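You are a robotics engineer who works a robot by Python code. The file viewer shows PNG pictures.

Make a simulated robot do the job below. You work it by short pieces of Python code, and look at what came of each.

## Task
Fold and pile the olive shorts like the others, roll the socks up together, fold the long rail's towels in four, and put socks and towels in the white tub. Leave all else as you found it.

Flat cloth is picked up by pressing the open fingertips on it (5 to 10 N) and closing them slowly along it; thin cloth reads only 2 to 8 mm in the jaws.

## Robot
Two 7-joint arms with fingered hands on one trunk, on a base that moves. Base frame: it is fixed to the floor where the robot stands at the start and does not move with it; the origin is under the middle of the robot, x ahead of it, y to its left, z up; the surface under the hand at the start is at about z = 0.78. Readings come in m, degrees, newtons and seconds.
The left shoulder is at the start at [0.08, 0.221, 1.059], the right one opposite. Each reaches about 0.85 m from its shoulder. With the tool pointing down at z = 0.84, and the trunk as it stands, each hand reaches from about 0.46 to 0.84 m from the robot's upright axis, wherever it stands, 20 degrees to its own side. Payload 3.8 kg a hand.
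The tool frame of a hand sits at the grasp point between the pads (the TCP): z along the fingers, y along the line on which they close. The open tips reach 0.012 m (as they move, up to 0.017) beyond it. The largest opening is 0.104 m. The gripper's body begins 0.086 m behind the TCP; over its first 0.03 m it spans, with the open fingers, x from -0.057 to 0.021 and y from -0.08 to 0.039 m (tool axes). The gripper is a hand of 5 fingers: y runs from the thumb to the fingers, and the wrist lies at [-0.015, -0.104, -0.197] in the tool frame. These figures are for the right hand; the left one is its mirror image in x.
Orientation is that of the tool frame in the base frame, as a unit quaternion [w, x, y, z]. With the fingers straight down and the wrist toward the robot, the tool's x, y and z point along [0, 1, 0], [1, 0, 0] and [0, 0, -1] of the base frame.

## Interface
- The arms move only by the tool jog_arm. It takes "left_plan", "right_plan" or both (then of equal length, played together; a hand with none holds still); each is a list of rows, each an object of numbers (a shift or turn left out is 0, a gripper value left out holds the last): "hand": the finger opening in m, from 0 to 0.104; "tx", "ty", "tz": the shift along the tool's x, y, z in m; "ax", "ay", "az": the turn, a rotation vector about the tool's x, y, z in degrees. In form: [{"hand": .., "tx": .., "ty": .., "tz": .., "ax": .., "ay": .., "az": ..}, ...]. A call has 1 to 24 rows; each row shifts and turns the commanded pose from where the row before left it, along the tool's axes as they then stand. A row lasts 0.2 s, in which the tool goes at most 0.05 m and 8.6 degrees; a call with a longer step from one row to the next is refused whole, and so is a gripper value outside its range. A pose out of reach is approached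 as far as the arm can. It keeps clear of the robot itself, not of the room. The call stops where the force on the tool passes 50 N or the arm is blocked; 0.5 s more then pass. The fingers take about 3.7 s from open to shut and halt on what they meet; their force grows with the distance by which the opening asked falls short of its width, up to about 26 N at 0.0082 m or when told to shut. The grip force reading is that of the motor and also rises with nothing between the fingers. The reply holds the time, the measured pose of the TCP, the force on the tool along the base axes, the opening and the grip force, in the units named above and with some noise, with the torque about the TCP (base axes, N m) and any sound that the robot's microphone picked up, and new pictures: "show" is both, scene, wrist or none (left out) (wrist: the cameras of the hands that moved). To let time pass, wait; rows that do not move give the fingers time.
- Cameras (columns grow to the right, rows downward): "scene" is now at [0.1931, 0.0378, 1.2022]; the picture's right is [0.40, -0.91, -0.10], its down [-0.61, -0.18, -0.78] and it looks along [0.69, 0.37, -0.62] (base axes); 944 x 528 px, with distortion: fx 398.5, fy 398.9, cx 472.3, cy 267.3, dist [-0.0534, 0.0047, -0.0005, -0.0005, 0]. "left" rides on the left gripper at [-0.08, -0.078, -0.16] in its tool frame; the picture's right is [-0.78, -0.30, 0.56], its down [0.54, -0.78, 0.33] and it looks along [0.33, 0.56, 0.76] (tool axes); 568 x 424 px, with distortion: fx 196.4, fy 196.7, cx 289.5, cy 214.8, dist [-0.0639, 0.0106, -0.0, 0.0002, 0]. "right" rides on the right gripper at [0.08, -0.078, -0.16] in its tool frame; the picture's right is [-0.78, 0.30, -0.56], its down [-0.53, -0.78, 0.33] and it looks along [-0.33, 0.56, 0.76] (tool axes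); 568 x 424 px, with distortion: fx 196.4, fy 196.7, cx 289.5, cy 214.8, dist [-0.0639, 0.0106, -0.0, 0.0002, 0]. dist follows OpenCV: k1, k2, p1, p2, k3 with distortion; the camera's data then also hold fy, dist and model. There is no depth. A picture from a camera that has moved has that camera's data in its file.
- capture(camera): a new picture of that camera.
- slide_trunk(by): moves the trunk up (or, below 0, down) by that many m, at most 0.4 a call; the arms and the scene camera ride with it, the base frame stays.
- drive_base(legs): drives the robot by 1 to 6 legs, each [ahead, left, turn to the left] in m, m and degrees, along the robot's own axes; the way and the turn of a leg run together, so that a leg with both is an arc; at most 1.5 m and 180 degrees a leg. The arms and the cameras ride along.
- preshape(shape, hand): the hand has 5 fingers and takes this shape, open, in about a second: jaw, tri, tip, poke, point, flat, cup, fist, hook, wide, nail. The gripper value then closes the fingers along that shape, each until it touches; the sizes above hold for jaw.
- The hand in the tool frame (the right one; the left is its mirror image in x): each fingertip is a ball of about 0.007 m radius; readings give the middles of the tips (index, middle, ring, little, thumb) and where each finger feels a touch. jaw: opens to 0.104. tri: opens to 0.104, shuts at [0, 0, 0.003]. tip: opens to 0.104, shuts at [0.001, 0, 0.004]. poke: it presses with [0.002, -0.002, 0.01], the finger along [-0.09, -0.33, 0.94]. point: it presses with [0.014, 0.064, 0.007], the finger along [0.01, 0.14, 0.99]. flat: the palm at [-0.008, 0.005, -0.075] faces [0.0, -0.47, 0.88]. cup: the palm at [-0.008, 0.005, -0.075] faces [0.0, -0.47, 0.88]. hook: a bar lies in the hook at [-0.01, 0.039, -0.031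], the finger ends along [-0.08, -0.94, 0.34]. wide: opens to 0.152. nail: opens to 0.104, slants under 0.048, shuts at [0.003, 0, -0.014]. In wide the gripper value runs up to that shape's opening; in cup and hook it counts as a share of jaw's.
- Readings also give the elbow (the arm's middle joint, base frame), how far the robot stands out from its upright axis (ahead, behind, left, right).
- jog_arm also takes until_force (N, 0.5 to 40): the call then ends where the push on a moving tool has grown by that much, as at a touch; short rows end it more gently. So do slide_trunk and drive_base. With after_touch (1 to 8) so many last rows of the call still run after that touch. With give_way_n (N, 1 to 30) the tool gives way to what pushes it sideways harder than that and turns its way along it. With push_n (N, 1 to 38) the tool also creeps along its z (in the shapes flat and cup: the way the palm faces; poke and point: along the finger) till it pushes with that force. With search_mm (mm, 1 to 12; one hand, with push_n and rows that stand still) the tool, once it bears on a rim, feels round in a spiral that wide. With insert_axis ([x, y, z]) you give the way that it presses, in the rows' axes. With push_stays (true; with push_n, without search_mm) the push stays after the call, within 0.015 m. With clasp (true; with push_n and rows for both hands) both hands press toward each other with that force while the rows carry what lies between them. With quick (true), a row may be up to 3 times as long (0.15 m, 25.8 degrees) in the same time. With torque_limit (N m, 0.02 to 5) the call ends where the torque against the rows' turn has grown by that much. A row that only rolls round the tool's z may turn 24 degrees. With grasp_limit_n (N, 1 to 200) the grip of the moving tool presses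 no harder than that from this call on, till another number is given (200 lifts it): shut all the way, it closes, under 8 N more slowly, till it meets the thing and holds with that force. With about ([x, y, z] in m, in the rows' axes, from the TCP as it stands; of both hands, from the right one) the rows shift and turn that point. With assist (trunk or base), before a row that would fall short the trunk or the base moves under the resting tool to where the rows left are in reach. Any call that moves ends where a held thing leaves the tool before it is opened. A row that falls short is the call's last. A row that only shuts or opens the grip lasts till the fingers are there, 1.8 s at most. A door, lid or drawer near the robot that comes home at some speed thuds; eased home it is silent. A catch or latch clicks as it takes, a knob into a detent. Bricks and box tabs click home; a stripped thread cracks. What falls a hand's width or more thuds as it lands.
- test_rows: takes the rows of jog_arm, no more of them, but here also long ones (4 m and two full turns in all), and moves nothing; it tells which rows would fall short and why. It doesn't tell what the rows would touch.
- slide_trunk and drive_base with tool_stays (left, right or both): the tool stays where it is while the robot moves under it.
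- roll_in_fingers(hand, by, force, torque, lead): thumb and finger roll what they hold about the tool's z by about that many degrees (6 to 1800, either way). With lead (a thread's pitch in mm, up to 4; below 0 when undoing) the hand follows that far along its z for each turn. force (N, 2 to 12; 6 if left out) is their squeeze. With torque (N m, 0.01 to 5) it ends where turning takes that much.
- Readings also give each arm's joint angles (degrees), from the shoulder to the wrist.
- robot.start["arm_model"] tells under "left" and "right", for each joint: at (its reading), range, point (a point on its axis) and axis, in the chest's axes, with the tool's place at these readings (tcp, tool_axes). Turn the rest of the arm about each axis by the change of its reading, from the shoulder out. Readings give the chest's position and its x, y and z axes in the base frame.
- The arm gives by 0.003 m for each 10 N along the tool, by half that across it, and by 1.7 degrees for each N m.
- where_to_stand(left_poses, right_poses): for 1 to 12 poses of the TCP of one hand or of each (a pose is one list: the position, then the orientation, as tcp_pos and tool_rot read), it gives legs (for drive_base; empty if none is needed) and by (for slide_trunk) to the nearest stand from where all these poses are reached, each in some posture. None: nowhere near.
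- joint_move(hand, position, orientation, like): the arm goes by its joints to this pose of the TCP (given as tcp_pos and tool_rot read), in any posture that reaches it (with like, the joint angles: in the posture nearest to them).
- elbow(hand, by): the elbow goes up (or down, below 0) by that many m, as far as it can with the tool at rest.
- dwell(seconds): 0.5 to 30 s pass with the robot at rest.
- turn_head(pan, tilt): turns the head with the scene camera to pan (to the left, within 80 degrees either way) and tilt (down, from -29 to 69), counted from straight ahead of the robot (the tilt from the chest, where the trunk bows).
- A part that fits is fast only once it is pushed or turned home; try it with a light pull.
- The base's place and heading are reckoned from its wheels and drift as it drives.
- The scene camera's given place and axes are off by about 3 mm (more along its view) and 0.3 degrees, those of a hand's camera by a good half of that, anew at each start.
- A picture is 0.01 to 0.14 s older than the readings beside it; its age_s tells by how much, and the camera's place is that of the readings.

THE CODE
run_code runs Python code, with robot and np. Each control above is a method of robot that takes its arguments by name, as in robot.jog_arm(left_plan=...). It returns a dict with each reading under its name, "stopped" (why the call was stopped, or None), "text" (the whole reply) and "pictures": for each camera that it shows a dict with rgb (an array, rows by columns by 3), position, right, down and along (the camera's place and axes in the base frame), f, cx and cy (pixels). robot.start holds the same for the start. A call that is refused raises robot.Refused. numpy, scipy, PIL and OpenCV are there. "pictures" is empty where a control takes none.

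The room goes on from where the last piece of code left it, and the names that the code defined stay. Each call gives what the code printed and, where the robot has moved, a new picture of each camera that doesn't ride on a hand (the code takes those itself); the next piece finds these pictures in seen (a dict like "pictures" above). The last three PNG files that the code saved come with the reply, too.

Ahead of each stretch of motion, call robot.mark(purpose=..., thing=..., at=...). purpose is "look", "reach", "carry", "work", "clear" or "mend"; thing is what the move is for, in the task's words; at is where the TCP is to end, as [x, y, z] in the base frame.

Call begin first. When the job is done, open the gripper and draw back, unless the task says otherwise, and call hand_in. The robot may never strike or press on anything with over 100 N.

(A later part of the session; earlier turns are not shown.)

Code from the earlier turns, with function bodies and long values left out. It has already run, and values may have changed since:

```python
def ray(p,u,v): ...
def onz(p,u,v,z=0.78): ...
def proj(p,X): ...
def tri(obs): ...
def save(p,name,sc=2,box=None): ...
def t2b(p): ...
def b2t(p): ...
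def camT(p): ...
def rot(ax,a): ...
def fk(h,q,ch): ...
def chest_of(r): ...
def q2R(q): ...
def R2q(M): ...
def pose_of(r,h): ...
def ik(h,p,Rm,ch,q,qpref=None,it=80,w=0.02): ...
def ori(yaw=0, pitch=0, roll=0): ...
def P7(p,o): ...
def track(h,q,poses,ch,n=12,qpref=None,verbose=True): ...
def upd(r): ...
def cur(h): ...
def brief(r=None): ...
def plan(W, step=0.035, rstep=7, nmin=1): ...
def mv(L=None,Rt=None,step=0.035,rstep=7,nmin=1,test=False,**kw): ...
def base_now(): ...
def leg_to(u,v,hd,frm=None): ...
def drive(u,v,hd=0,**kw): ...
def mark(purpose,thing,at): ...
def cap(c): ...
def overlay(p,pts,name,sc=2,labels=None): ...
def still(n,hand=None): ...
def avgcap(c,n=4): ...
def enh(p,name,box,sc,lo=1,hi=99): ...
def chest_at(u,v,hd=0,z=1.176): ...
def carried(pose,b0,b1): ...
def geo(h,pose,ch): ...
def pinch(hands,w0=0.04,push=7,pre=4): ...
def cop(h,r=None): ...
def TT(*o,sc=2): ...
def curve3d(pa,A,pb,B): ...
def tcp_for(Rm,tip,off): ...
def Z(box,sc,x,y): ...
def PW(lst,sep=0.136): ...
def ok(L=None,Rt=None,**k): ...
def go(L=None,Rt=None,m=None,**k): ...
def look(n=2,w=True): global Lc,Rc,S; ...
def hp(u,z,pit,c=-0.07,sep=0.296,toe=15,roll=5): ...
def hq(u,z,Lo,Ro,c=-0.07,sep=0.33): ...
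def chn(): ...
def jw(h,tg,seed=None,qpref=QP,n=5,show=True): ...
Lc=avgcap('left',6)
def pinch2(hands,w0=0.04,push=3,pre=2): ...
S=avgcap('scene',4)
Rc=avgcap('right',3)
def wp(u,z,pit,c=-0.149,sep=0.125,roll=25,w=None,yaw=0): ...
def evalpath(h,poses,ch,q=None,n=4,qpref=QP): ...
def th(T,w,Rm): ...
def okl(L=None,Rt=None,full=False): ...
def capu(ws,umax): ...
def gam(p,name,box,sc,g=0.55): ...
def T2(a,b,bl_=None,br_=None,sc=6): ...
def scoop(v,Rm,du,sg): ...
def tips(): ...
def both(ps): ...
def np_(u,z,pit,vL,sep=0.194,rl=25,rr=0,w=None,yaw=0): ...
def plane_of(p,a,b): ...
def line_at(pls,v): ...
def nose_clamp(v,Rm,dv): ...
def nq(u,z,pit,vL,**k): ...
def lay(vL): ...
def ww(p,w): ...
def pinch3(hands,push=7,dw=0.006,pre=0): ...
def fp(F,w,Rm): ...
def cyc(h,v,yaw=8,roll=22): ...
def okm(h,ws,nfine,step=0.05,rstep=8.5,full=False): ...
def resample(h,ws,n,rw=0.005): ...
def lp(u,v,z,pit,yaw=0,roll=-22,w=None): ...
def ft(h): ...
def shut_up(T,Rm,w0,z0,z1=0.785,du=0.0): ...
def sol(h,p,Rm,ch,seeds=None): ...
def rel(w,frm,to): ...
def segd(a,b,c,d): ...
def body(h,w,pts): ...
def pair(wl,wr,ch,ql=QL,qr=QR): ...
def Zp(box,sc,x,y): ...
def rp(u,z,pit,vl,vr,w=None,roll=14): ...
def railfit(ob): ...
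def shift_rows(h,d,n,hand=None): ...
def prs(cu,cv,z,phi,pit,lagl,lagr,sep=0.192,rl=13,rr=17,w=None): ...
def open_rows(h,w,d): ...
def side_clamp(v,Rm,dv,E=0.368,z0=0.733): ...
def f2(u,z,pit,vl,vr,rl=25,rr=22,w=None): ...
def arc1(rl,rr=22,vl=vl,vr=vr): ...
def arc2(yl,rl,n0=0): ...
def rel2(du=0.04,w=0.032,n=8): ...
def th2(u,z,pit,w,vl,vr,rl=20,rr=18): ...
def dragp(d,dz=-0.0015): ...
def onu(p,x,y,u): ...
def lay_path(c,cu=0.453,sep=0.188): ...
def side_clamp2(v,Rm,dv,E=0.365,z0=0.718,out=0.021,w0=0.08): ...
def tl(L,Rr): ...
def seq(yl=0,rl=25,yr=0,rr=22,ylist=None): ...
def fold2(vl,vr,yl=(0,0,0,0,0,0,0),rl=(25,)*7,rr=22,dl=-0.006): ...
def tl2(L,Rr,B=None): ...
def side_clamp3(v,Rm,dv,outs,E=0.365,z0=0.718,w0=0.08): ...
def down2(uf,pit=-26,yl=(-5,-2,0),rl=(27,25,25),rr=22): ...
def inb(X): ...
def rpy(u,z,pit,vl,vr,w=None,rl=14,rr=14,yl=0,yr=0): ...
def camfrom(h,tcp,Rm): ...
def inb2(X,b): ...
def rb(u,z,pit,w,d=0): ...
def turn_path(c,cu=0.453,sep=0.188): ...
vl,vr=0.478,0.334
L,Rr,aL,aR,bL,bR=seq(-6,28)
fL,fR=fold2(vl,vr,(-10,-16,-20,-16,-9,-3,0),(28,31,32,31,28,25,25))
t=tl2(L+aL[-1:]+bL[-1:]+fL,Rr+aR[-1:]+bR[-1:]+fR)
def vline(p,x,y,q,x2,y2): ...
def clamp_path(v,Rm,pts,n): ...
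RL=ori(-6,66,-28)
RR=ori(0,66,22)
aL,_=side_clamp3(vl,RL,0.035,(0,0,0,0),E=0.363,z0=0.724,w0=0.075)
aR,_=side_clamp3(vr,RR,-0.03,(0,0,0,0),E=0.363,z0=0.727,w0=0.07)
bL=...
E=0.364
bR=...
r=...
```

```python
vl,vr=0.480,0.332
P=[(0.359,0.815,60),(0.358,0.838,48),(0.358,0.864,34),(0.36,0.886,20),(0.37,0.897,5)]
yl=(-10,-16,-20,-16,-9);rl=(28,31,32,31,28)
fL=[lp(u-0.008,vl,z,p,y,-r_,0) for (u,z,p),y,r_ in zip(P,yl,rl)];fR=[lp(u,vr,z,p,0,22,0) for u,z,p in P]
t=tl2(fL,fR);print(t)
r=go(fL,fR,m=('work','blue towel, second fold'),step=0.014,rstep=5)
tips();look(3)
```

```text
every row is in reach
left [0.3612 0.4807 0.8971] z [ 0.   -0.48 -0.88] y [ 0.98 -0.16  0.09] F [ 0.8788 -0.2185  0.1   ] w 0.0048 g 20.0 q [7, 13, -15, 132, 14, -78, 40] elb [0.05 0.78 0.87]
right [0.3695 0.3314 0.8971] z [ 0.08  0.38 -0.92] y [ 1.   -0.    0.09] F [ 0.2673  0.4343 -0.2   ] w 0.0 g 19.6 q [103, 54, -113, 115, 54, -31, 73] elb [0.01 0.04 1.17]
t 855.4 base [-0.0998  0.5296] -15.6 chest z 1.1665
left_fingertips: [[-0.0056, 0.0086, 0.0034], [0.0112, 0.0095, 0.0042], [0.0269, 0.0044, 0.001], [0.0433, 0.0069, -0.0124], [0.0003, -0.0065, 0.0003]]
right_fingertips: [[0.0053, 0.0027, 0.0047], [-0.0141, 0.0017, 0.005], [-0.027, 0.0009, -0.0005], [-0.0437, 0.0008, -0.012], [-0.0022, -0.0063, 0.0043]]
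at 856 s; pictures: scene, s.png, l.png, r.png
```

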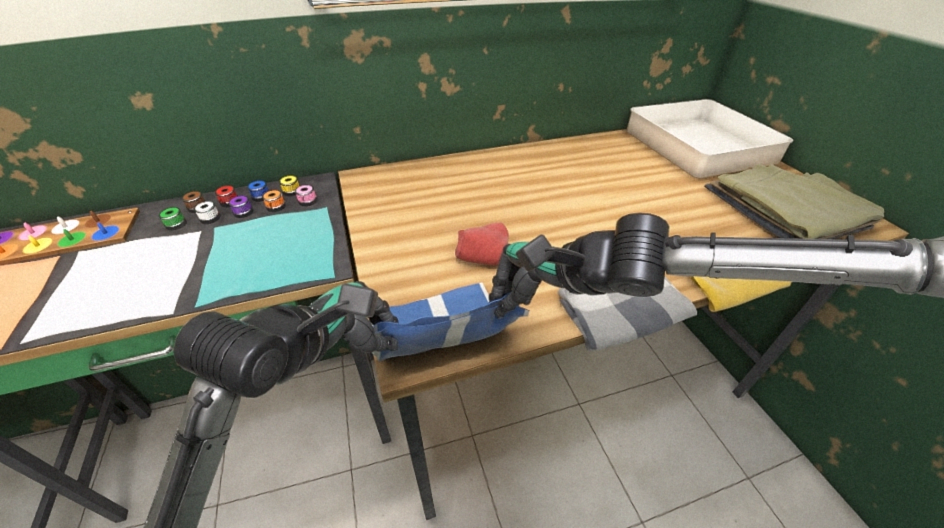

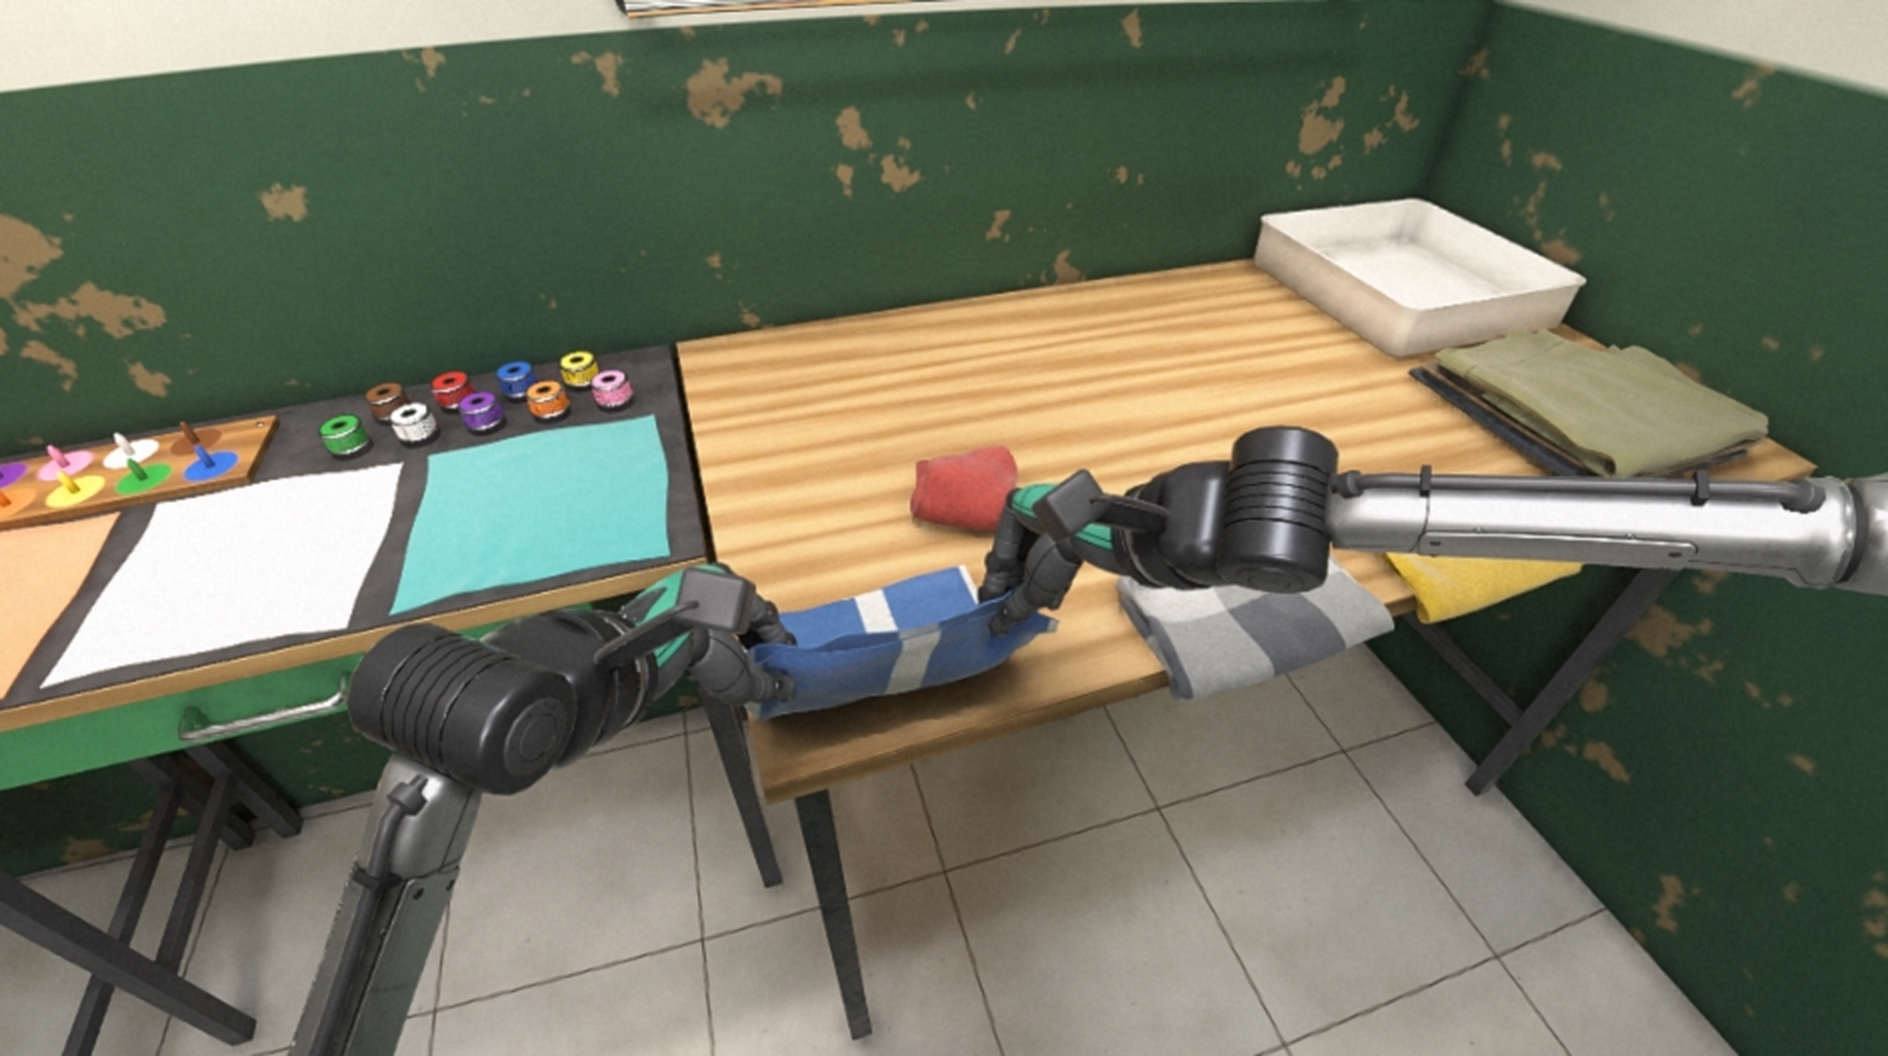

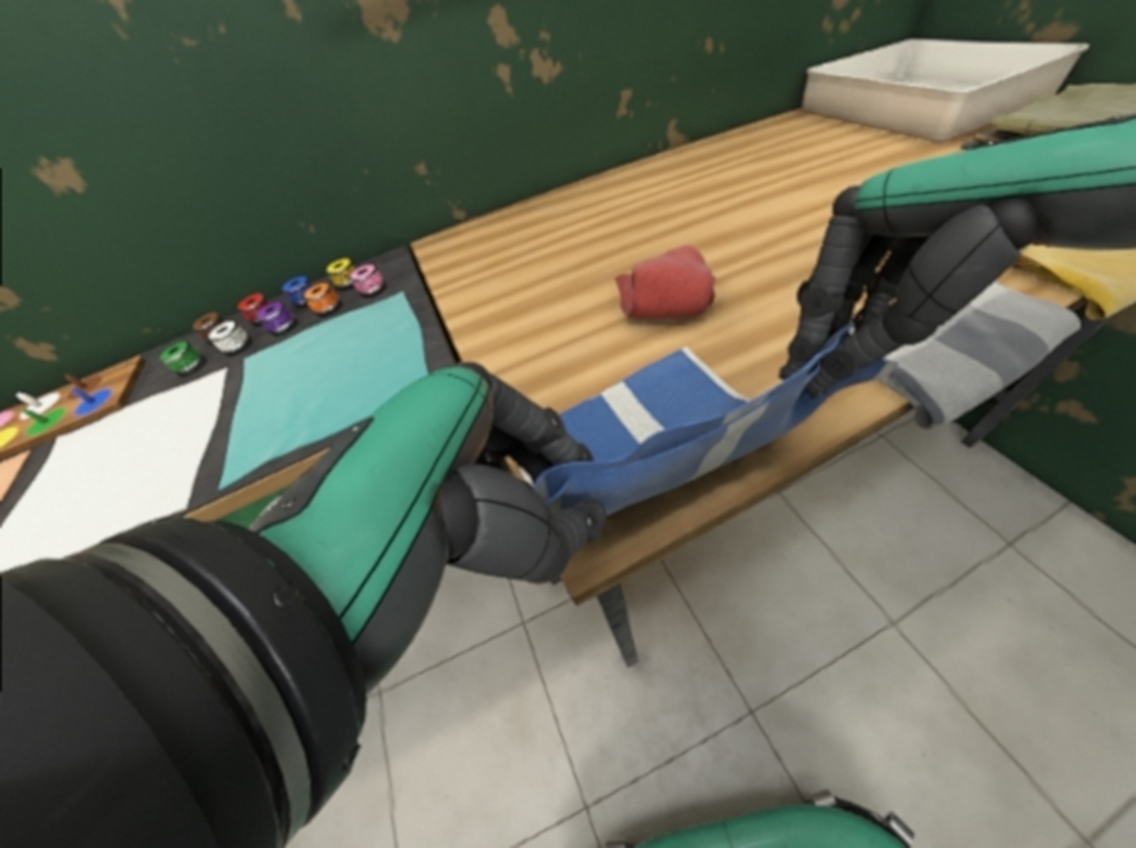

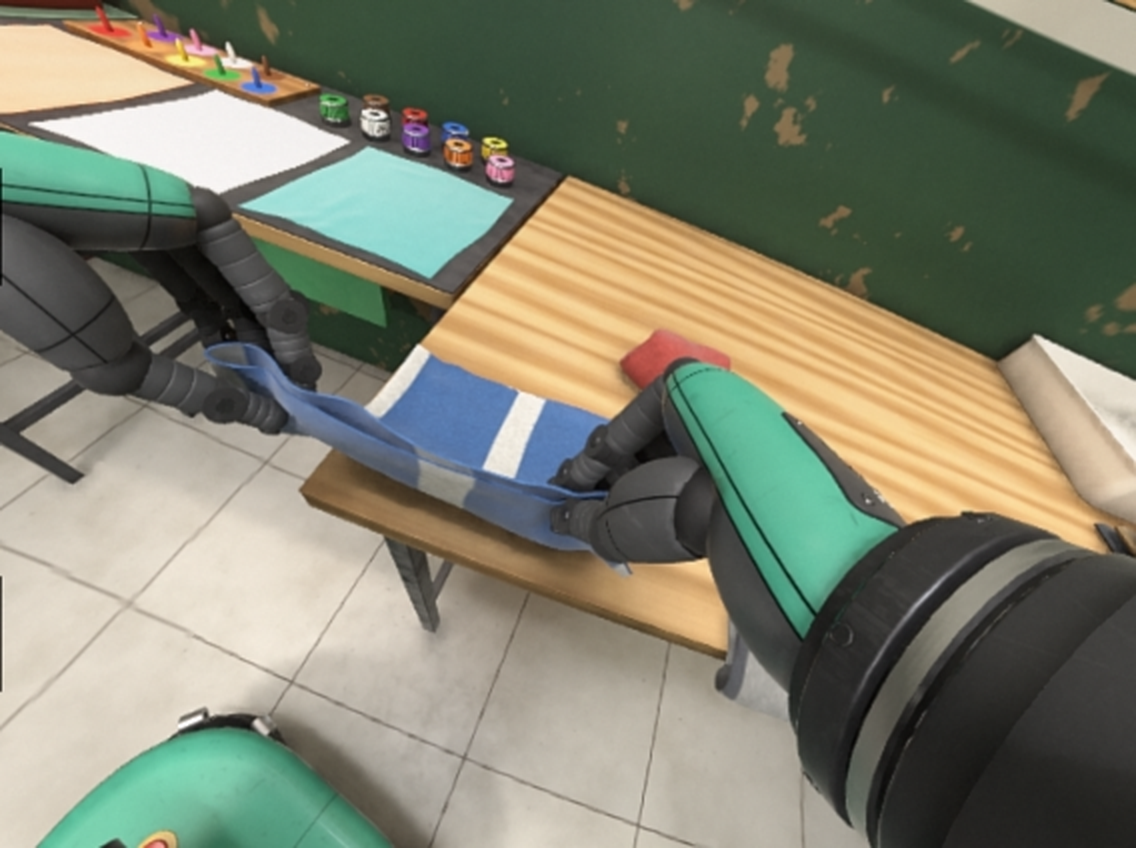

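```python
for p,x,y in [(Rc,420,346),(Rc,470,372),(Rc,532,394),(Rc,605,420),(Lc,686,348),(S,964,566),(S,870,594)]:
    print(onz(p,x/2,y/2,0.784))
b=base_now()
for du in (0.065,0.075):
    L,Rr=down2(0.505,-26)
    L2=L+[lp(0.53,vl,0.825,-26,0,-25)];R2=Rr+[lp(0.534,vr,0.823,-26,0,22)]
    print(du,tl2(L2,R2,(b[0]+du,b[1],b[2])))
```

```text
[0.5255 0.5087 0.784 ]
[0.5183 0.453  0.784 ]
[0.5213 0.391  0.784 ]
[0.525  0.3172 0.784 ]
[0.5309 0.2951 0.784 ]
[0.5305 0.2958 0.784 ]
[0.5233 0.3881 0.784 ]
0.065 every row is in reach
0.075 every row is in reach
at 856 s; pictures: scene
```

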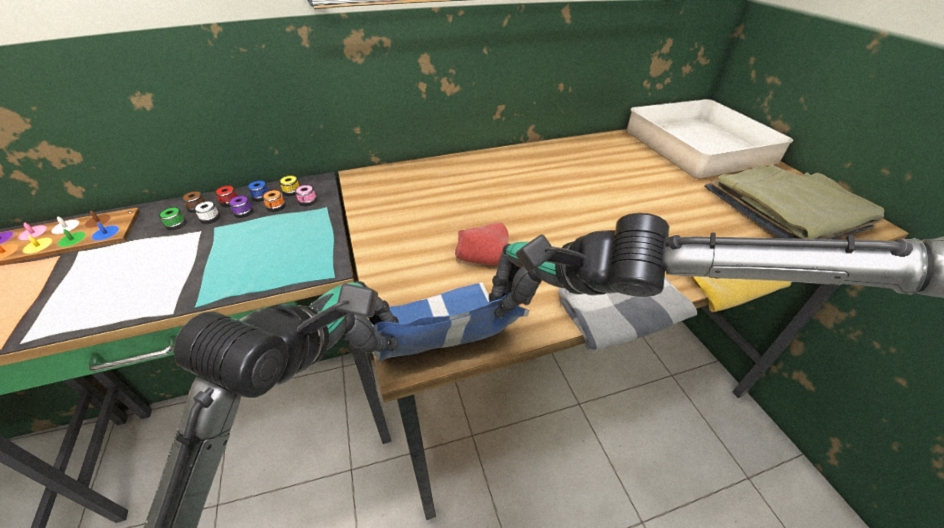

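```python
mark('work','blue towel, second fold',(0.495,0.48,0.808))
r=drive(b[0]+0.065,b[1],b[2]);print(r['stopped']);brief()
L,Rr=down2(0.502,-26)
L=[(np.array(w[0])+np.array([-0.005,0,0]),)+w[1:] for w in L]
r=go(L,Rr,step=0.015)
look(3)
```

```text
None
left [0.4259 0.4806 0.8964] z [ 0.   -0.48 -0.88] y [ 0.98 -0.16  0.09] F [ 1.0664 -0.2878  0.2   ] w 0.0048 g 20.0 q [7, 13, -15, 132, 14, -78, 40] elb [0.11 0.78 0.88]
right [0.434  0.3313 0.8964] z [ 0.08  0.38 -0.92] y [ 1.   -0.    0.08] F [ 0.6321 -0.0206 -0.1   ] w 0.0 g 19.8 q [103, 54, -113, 115, 54, -31, 73] elb [0.07 0.04 1.17]
t 857.2 base [-0.0406  0.5298] -15.8 chest z 1.1664
left [0.4934 0.48   0.8084] z [-0.4  -0.42 -0.81] y [ 0.9   0.   -0.44] F [ 0.7053 -0.6874  0.7   ] w 0.0048 g 20.2 q [30, 12, -16, 95, 27, -91, 49] elb [0.21 0.75 0.91]
right [0.5014 0.333  0.809 ] z [-0.41  0.37 -0.84] y [ 0.9   0.   -0.44] F [0.5383 0.0141 0.5   ] w 0.0 g 20.4 q [92, 22, -109, 62, 109, -51, 28] elb [0.19 0.15 1.13]
t 859.6 base [-0.0408  0.5298] -15.8 chest z 1.1668
at 860 s; pictures: scene, s.png, l.png, r.png
```

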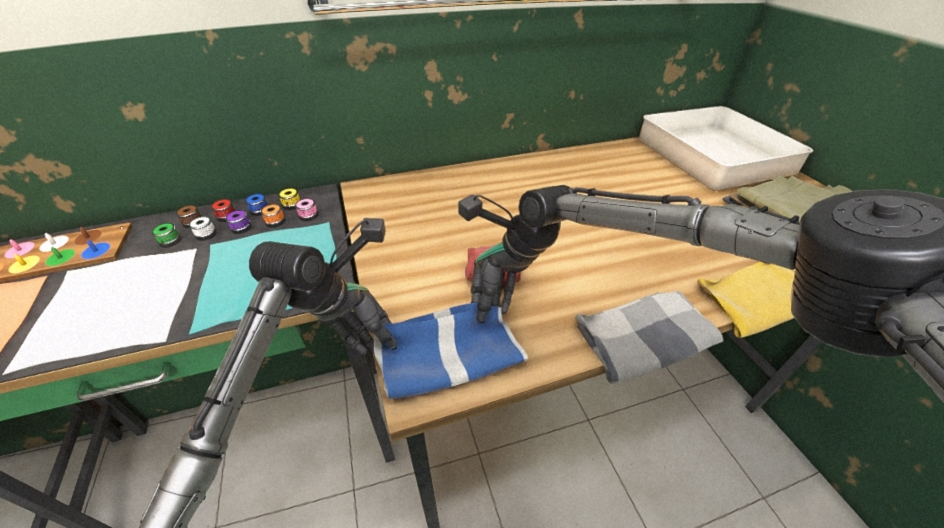

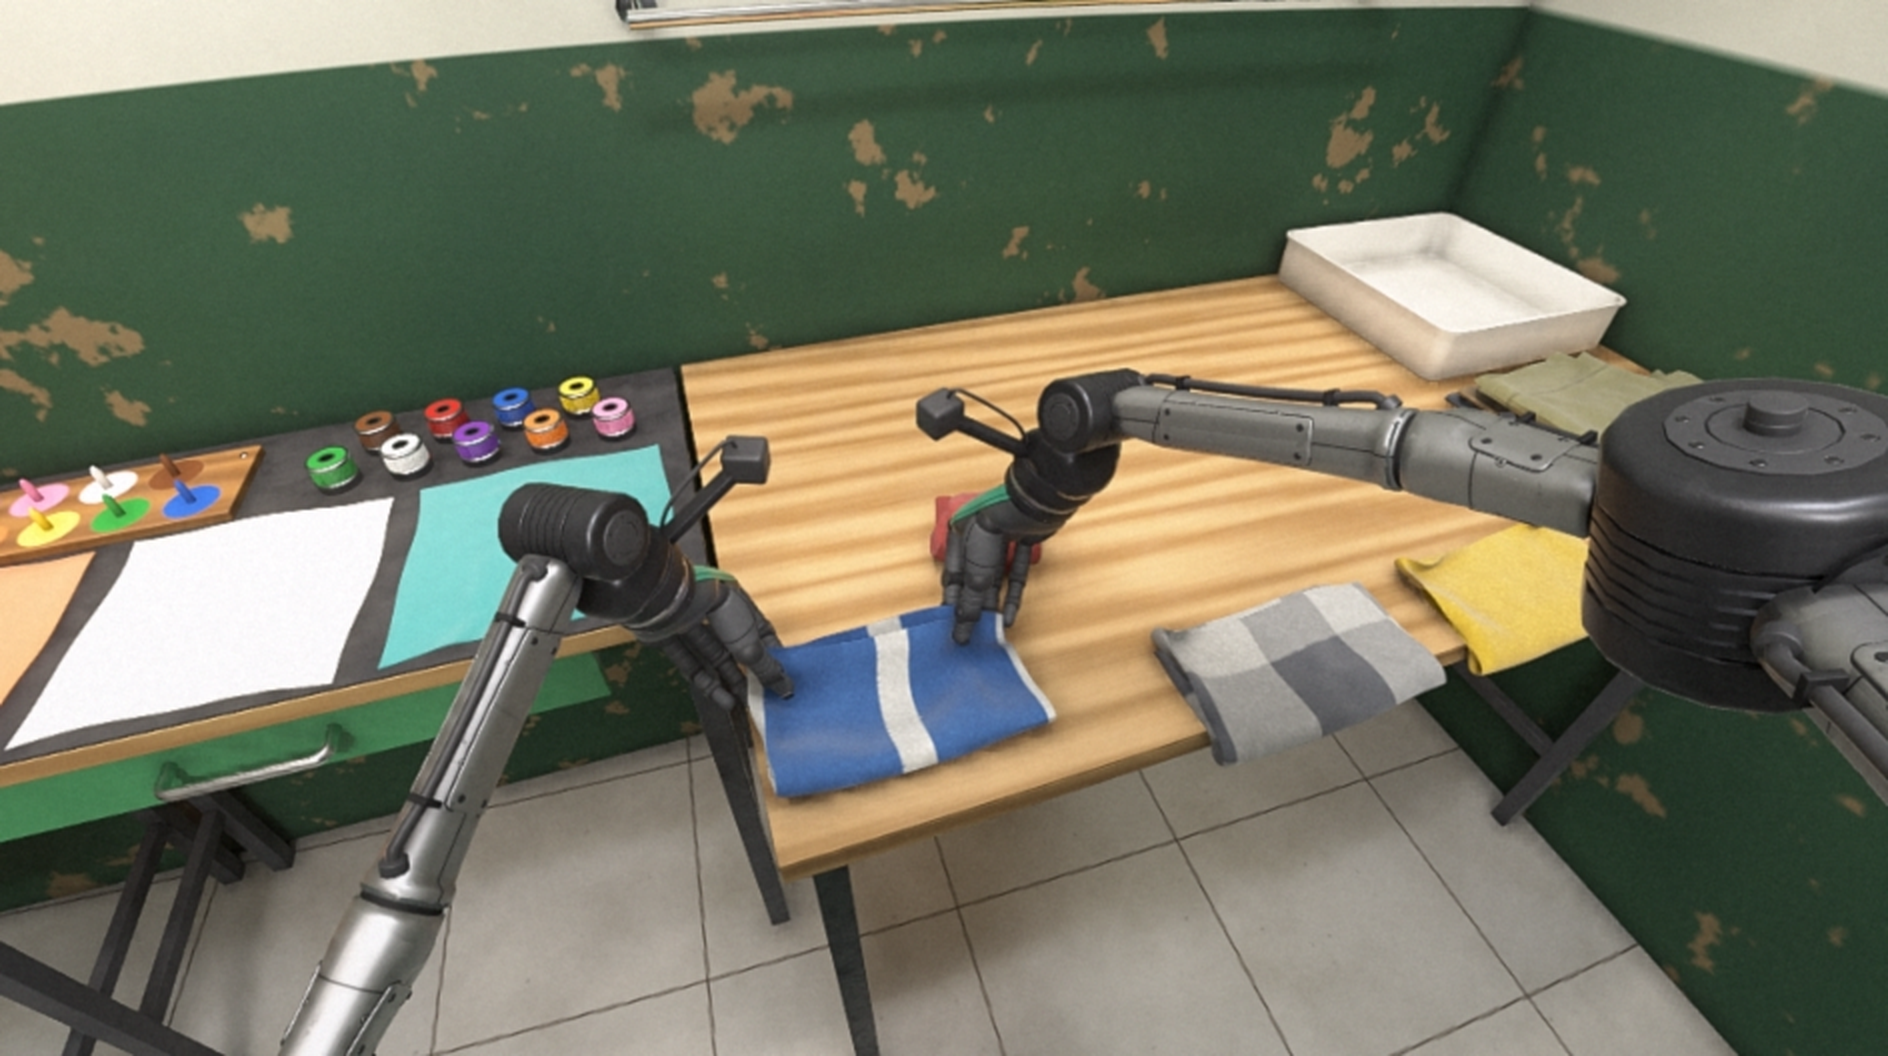

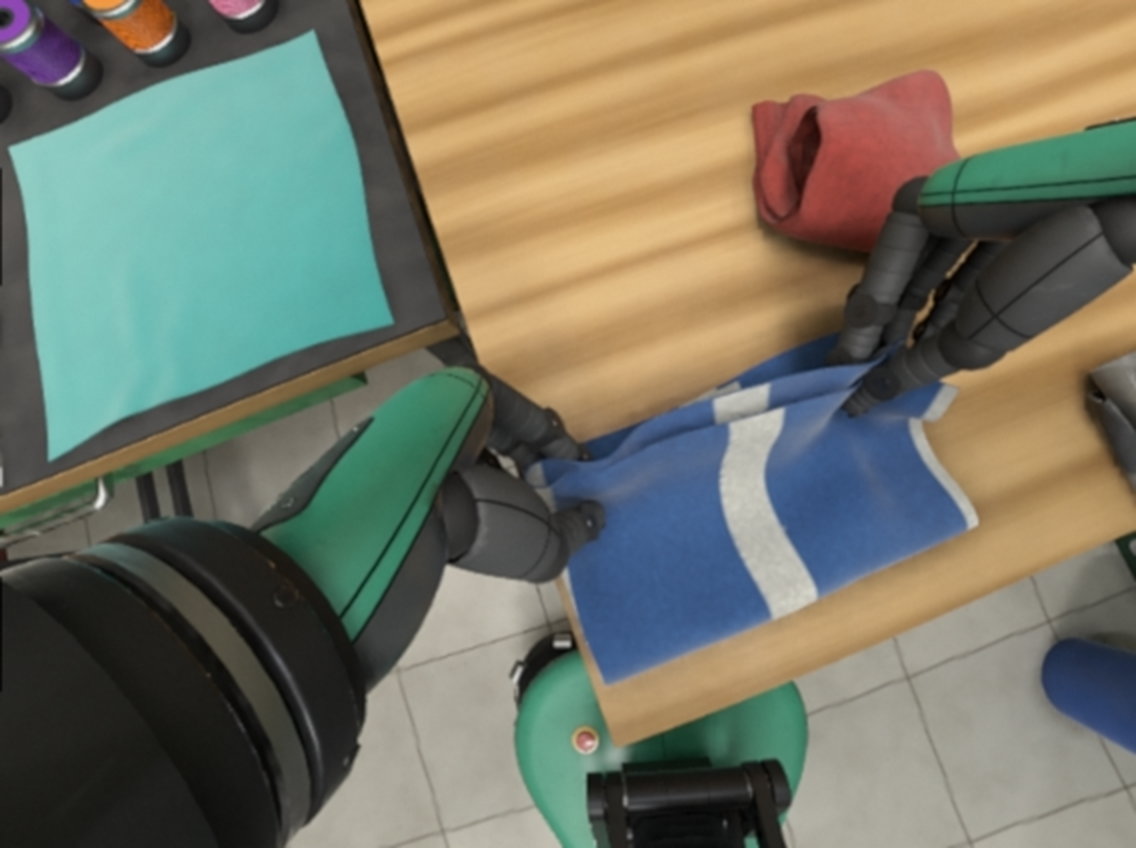

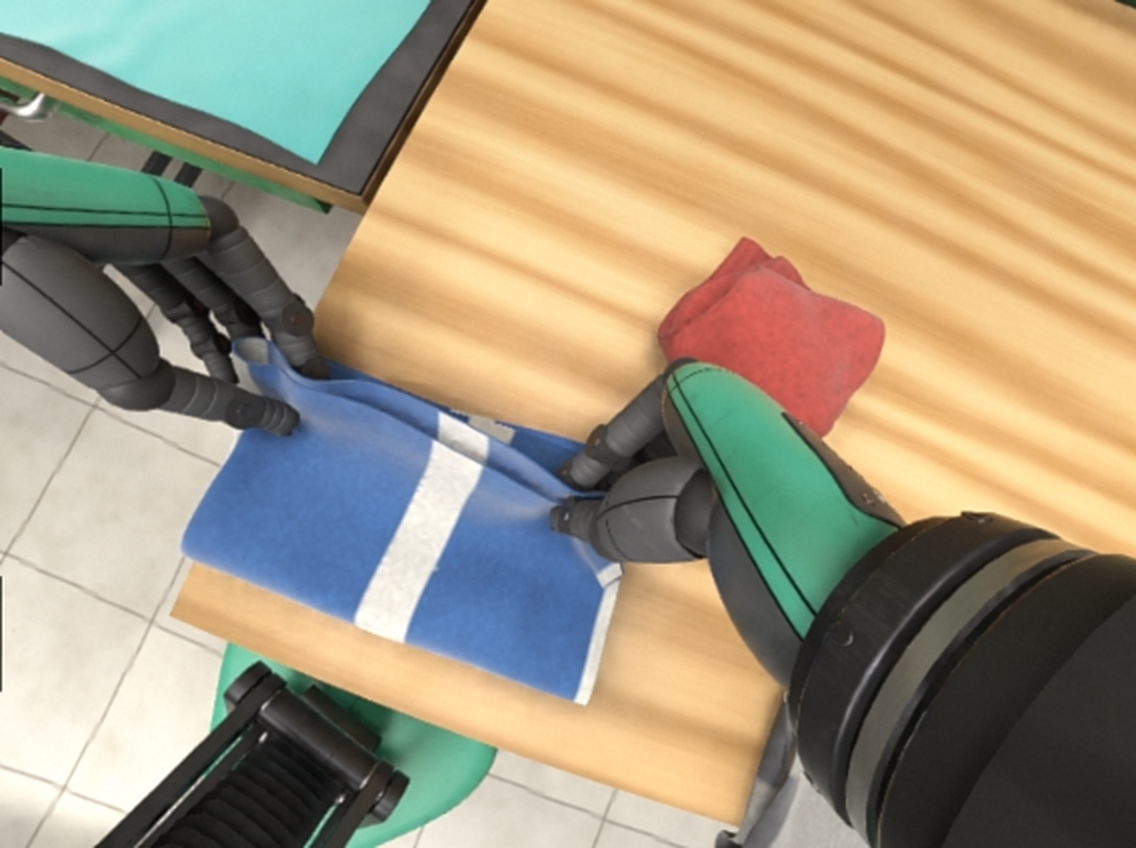

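```python
TT((Lc,606,683),(Rc,182,548),(S,778,794))
TT((Lc,978,524),(Rc,586,703),(S,1055,718))
for p,x,y in [(Rc,400,388),(Rc,515,428),(Lc,835,333),(Lc,620,428)]: print(onz(p,x/2,y/2,0.784))
L,Rr=rel2(du=0.036)
r=go(L,Rr,m=('clear','blue towel'),step=0.02)
look(3)
```

```text
[0.407  0.5016 0.7994] [[-0.3, 0.7], [1.1, 0.2], [-0.2, -0.3]]
   [0.4081 0.2874 0.7926] [[-1.3, 0.8], [-0.4, -0.3], [0.9, -0.9]]
[0.522  0.4424 0.784 ]
[0.5255 0.375  0.784 ]
[0.5341 0.3092 0.784 ]
[0.5254 0.4482 0.784 ]
left [0.516  0.4803 0.8234] z [-0.39 -0.42 -0.82] y [ 0.9   0.   -0.44] F [ 0.952  -0.8853  0.5   ] w 0.0288 g 0.0 q [35, 13, -17, 91, 30, -91, 49] elb [0.23 0.74 0.92]
right [0.525  0.3318 0.8247] z [-0.41  0.37 -0.83] y [ 0.9   0.   -0.44] F [0.2326 0.3405 1.1   ] w 0.0325 g 0.0 q [91, 18, -106, 53, 111, -56, 24] elb [0.2  0.17 1.12]
t 862.9 base [-0.0409  0.5298] -15.8 chest z 1.1668
at 863 s; pictures: scene, s.png, l.png, r.png
```

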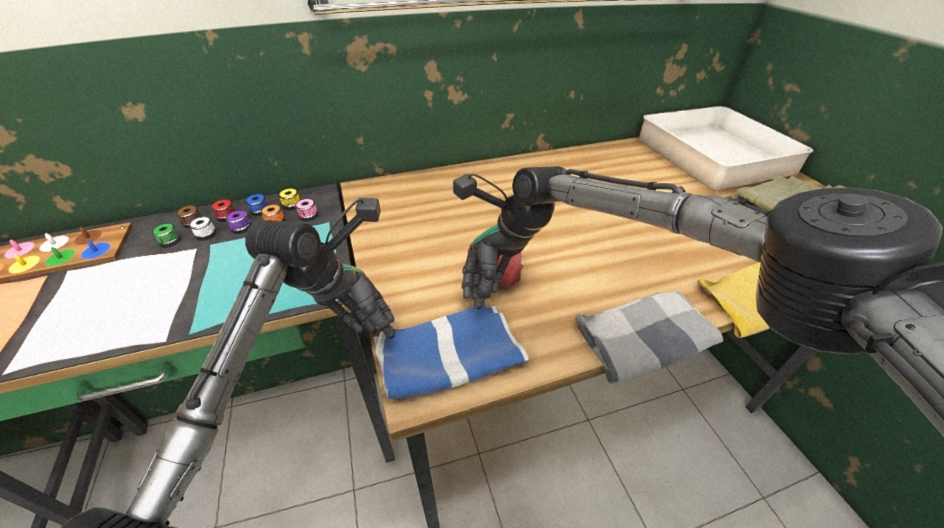

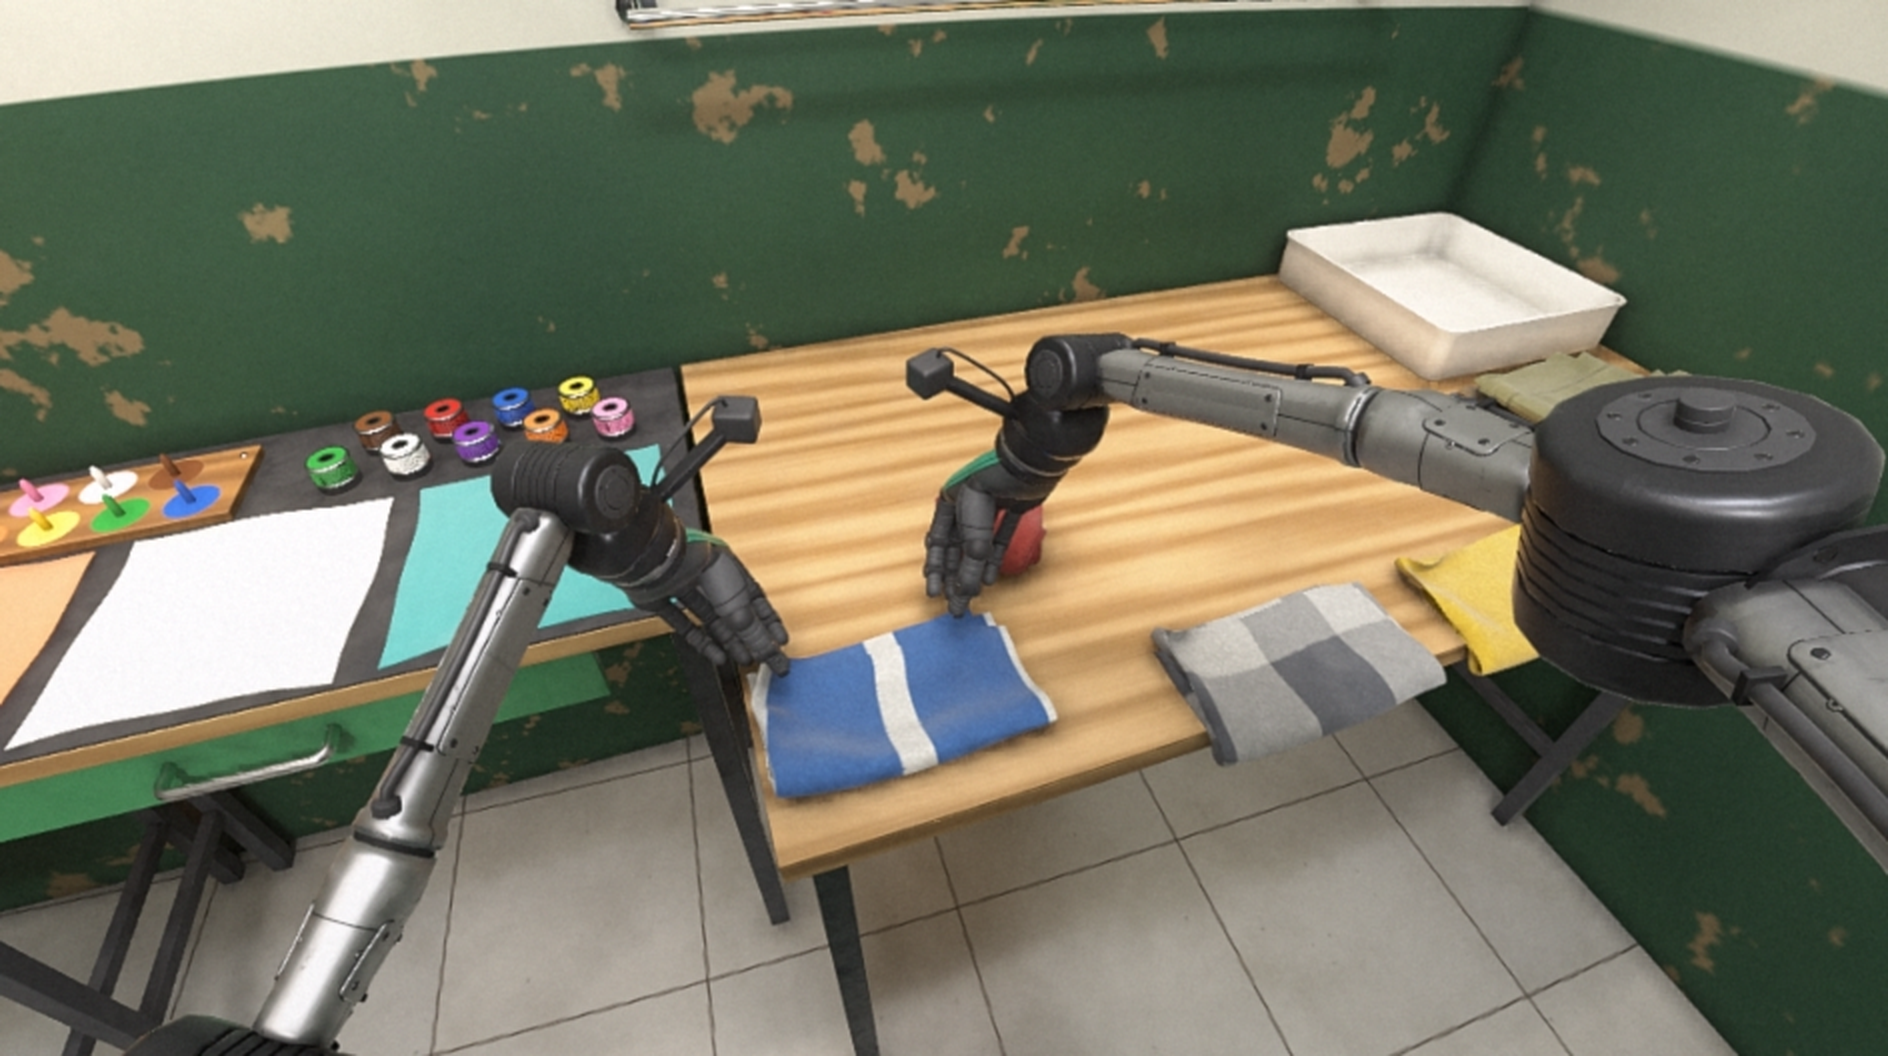

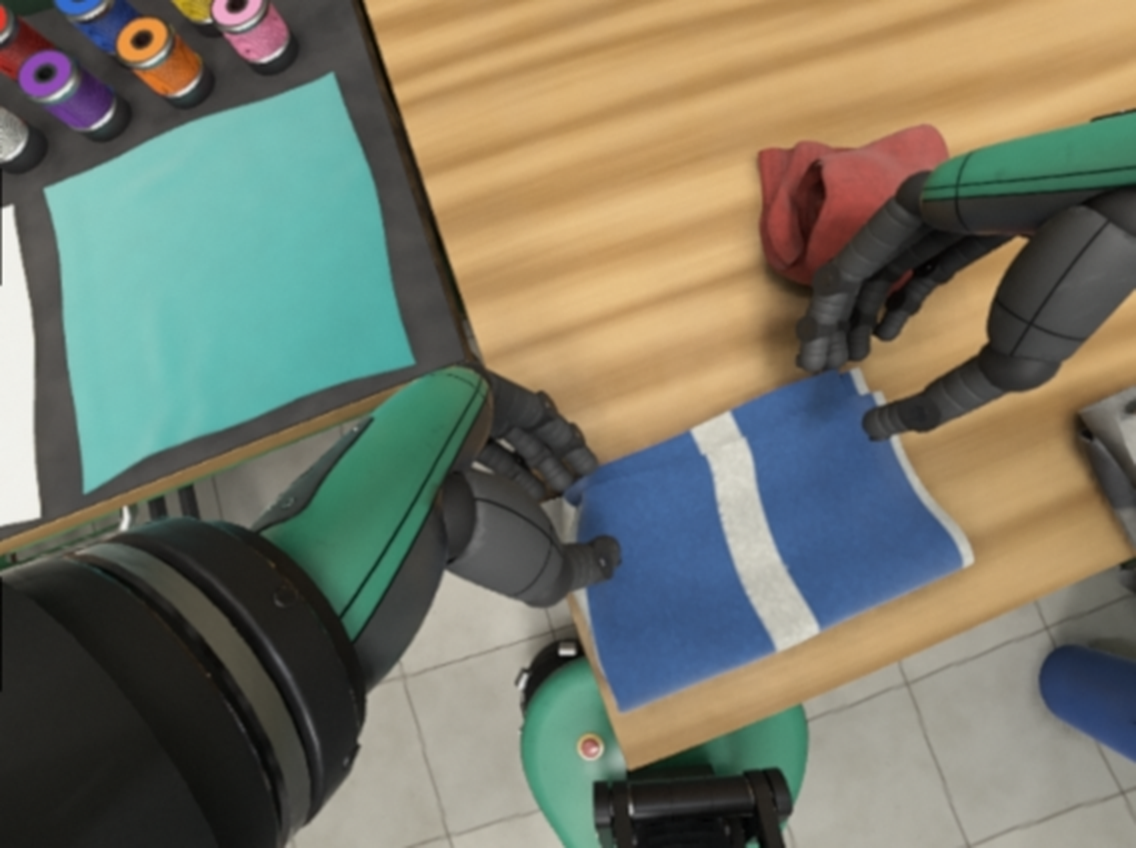

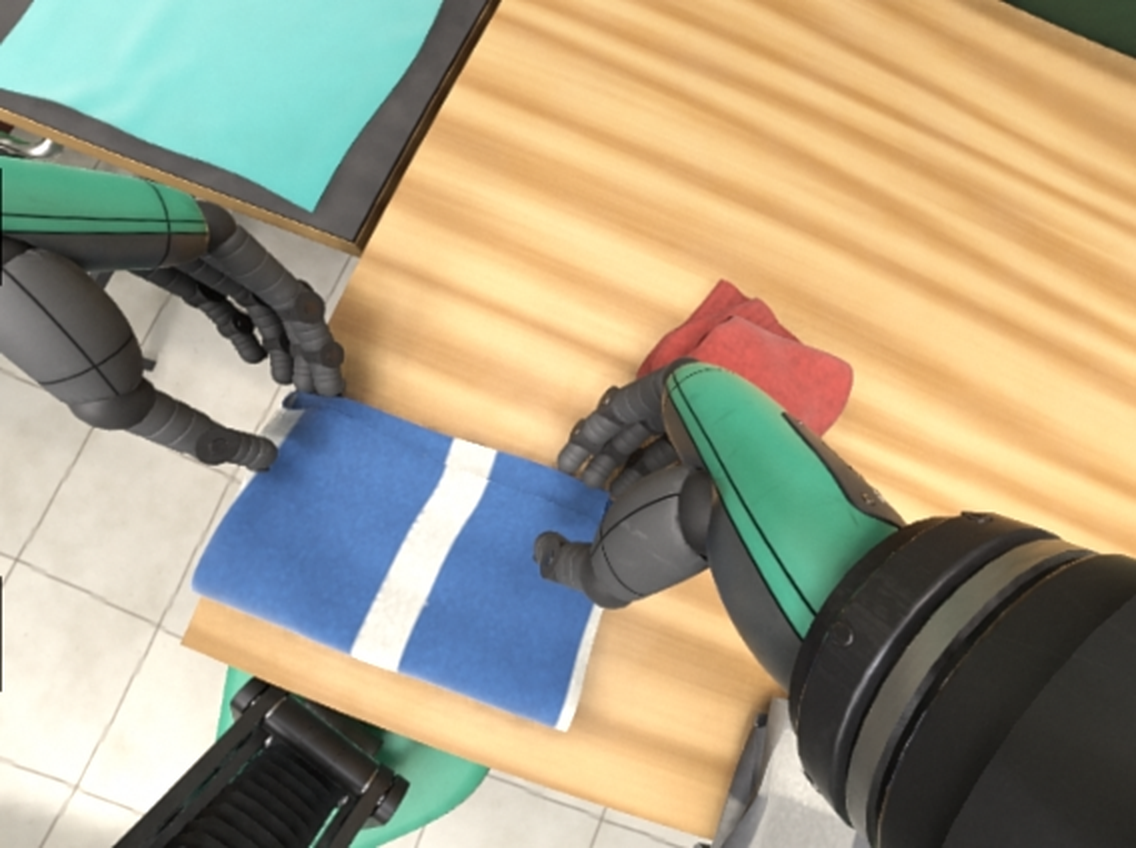

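```python
def th3(ul,ur,z,pit,w,vl,vr,rl=20,rr=18): return th((ul,vl,z),w,ori(0,pit,-rl)),th((ur,vr,z),w,ori(0,pit,rr))
L,Rr=both([th3(0.490,0.497,0.829,-6,0.032,0.481,0.332,23,20),th3(0.484,0.492,0.814,14,0.028,0.483,0.333),th3(0.492,0.495,0.805,22,0.026,0.484,0.334),th3(0.504,0.499,0.800,27,0.026,0.485,0.334)])
r=go(L,Rr,m=('work','blue towel, smooth the corner'),step=0.012,rstep=5)
r=upd(robot.jog_arm(left_plan=shift_rows('left',(0.002,0,-0.014),7),right_plan=shift_rows('right',(0.001,0,-0.018),7),until_force=3))
print(r['stopped']);brief();look(2)
print([onz(S,x/2,y/2,0.778) for x,y in [(783,868),(1200,735)]])
```

```text
left [0.5212 0.4851 0.8116] z [ 0.42 -0.35 -0.84] y [ 0.89 -0.    0.45] F [ 0.618   0.5177 -0.1   ] w 0.0249 g 0.1 q [8, 19, -27, 111, -21, -46, 62] elb [0.12 0.8  0.88]
right [0.5164 0.3332 0.8117] z [ 0.43  0.31 -0.85] y [0.89 0.   0.45] F [-0.1323  0.7953 -0.6   ] w 0.0272 g 0.1 q [65, 43, -88, 96, -6, -24, 96] elb [0.09 0.08 1.04]
t 866.0 base [-0.0409  0.5298] -15.8 chest z 1.1667
STOPPED: stopped in row 7 (left hand): the force on the tool changed by as much as was asked; the commanded pose now lies on the row's line, as far along as the tool got
stopped in row 7 (left hand): the force on the tool changed by as much as was asked; the commanded pose now lies on the row's line, as far along as the tool got
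left [0.5228 0.4858 0.8041] z [ 0.42 -0.35 -0.84] y [ 0.89 -0.    0.45] F [0.4895 0.4587 1.2   ] w 0.0255 g 0.1 q [8, 19, -27, 109, -22, -45, 63] elb [0.12 0.8  0.88]
right [0.5168 0.3334 0.8015] z [ 0.43  0.31 -0.85] y [0.89 0.   0.45] F [0.1285 0.0591 0.8   ] w 0.026 g 0.1 q [64, 42, -88, 94, -9, -23, 98] elb [0.09 0.08 1.03]
t 867.8 base [-0.0409  0.5298] -15.8 chest z 1.167
[array([0.3632, 0.5088, 0.778 ]), array([0.3646, 0.1828, 0.778 ])]
at 868 s; pictures: scene, s.png, l.png, r.png
```

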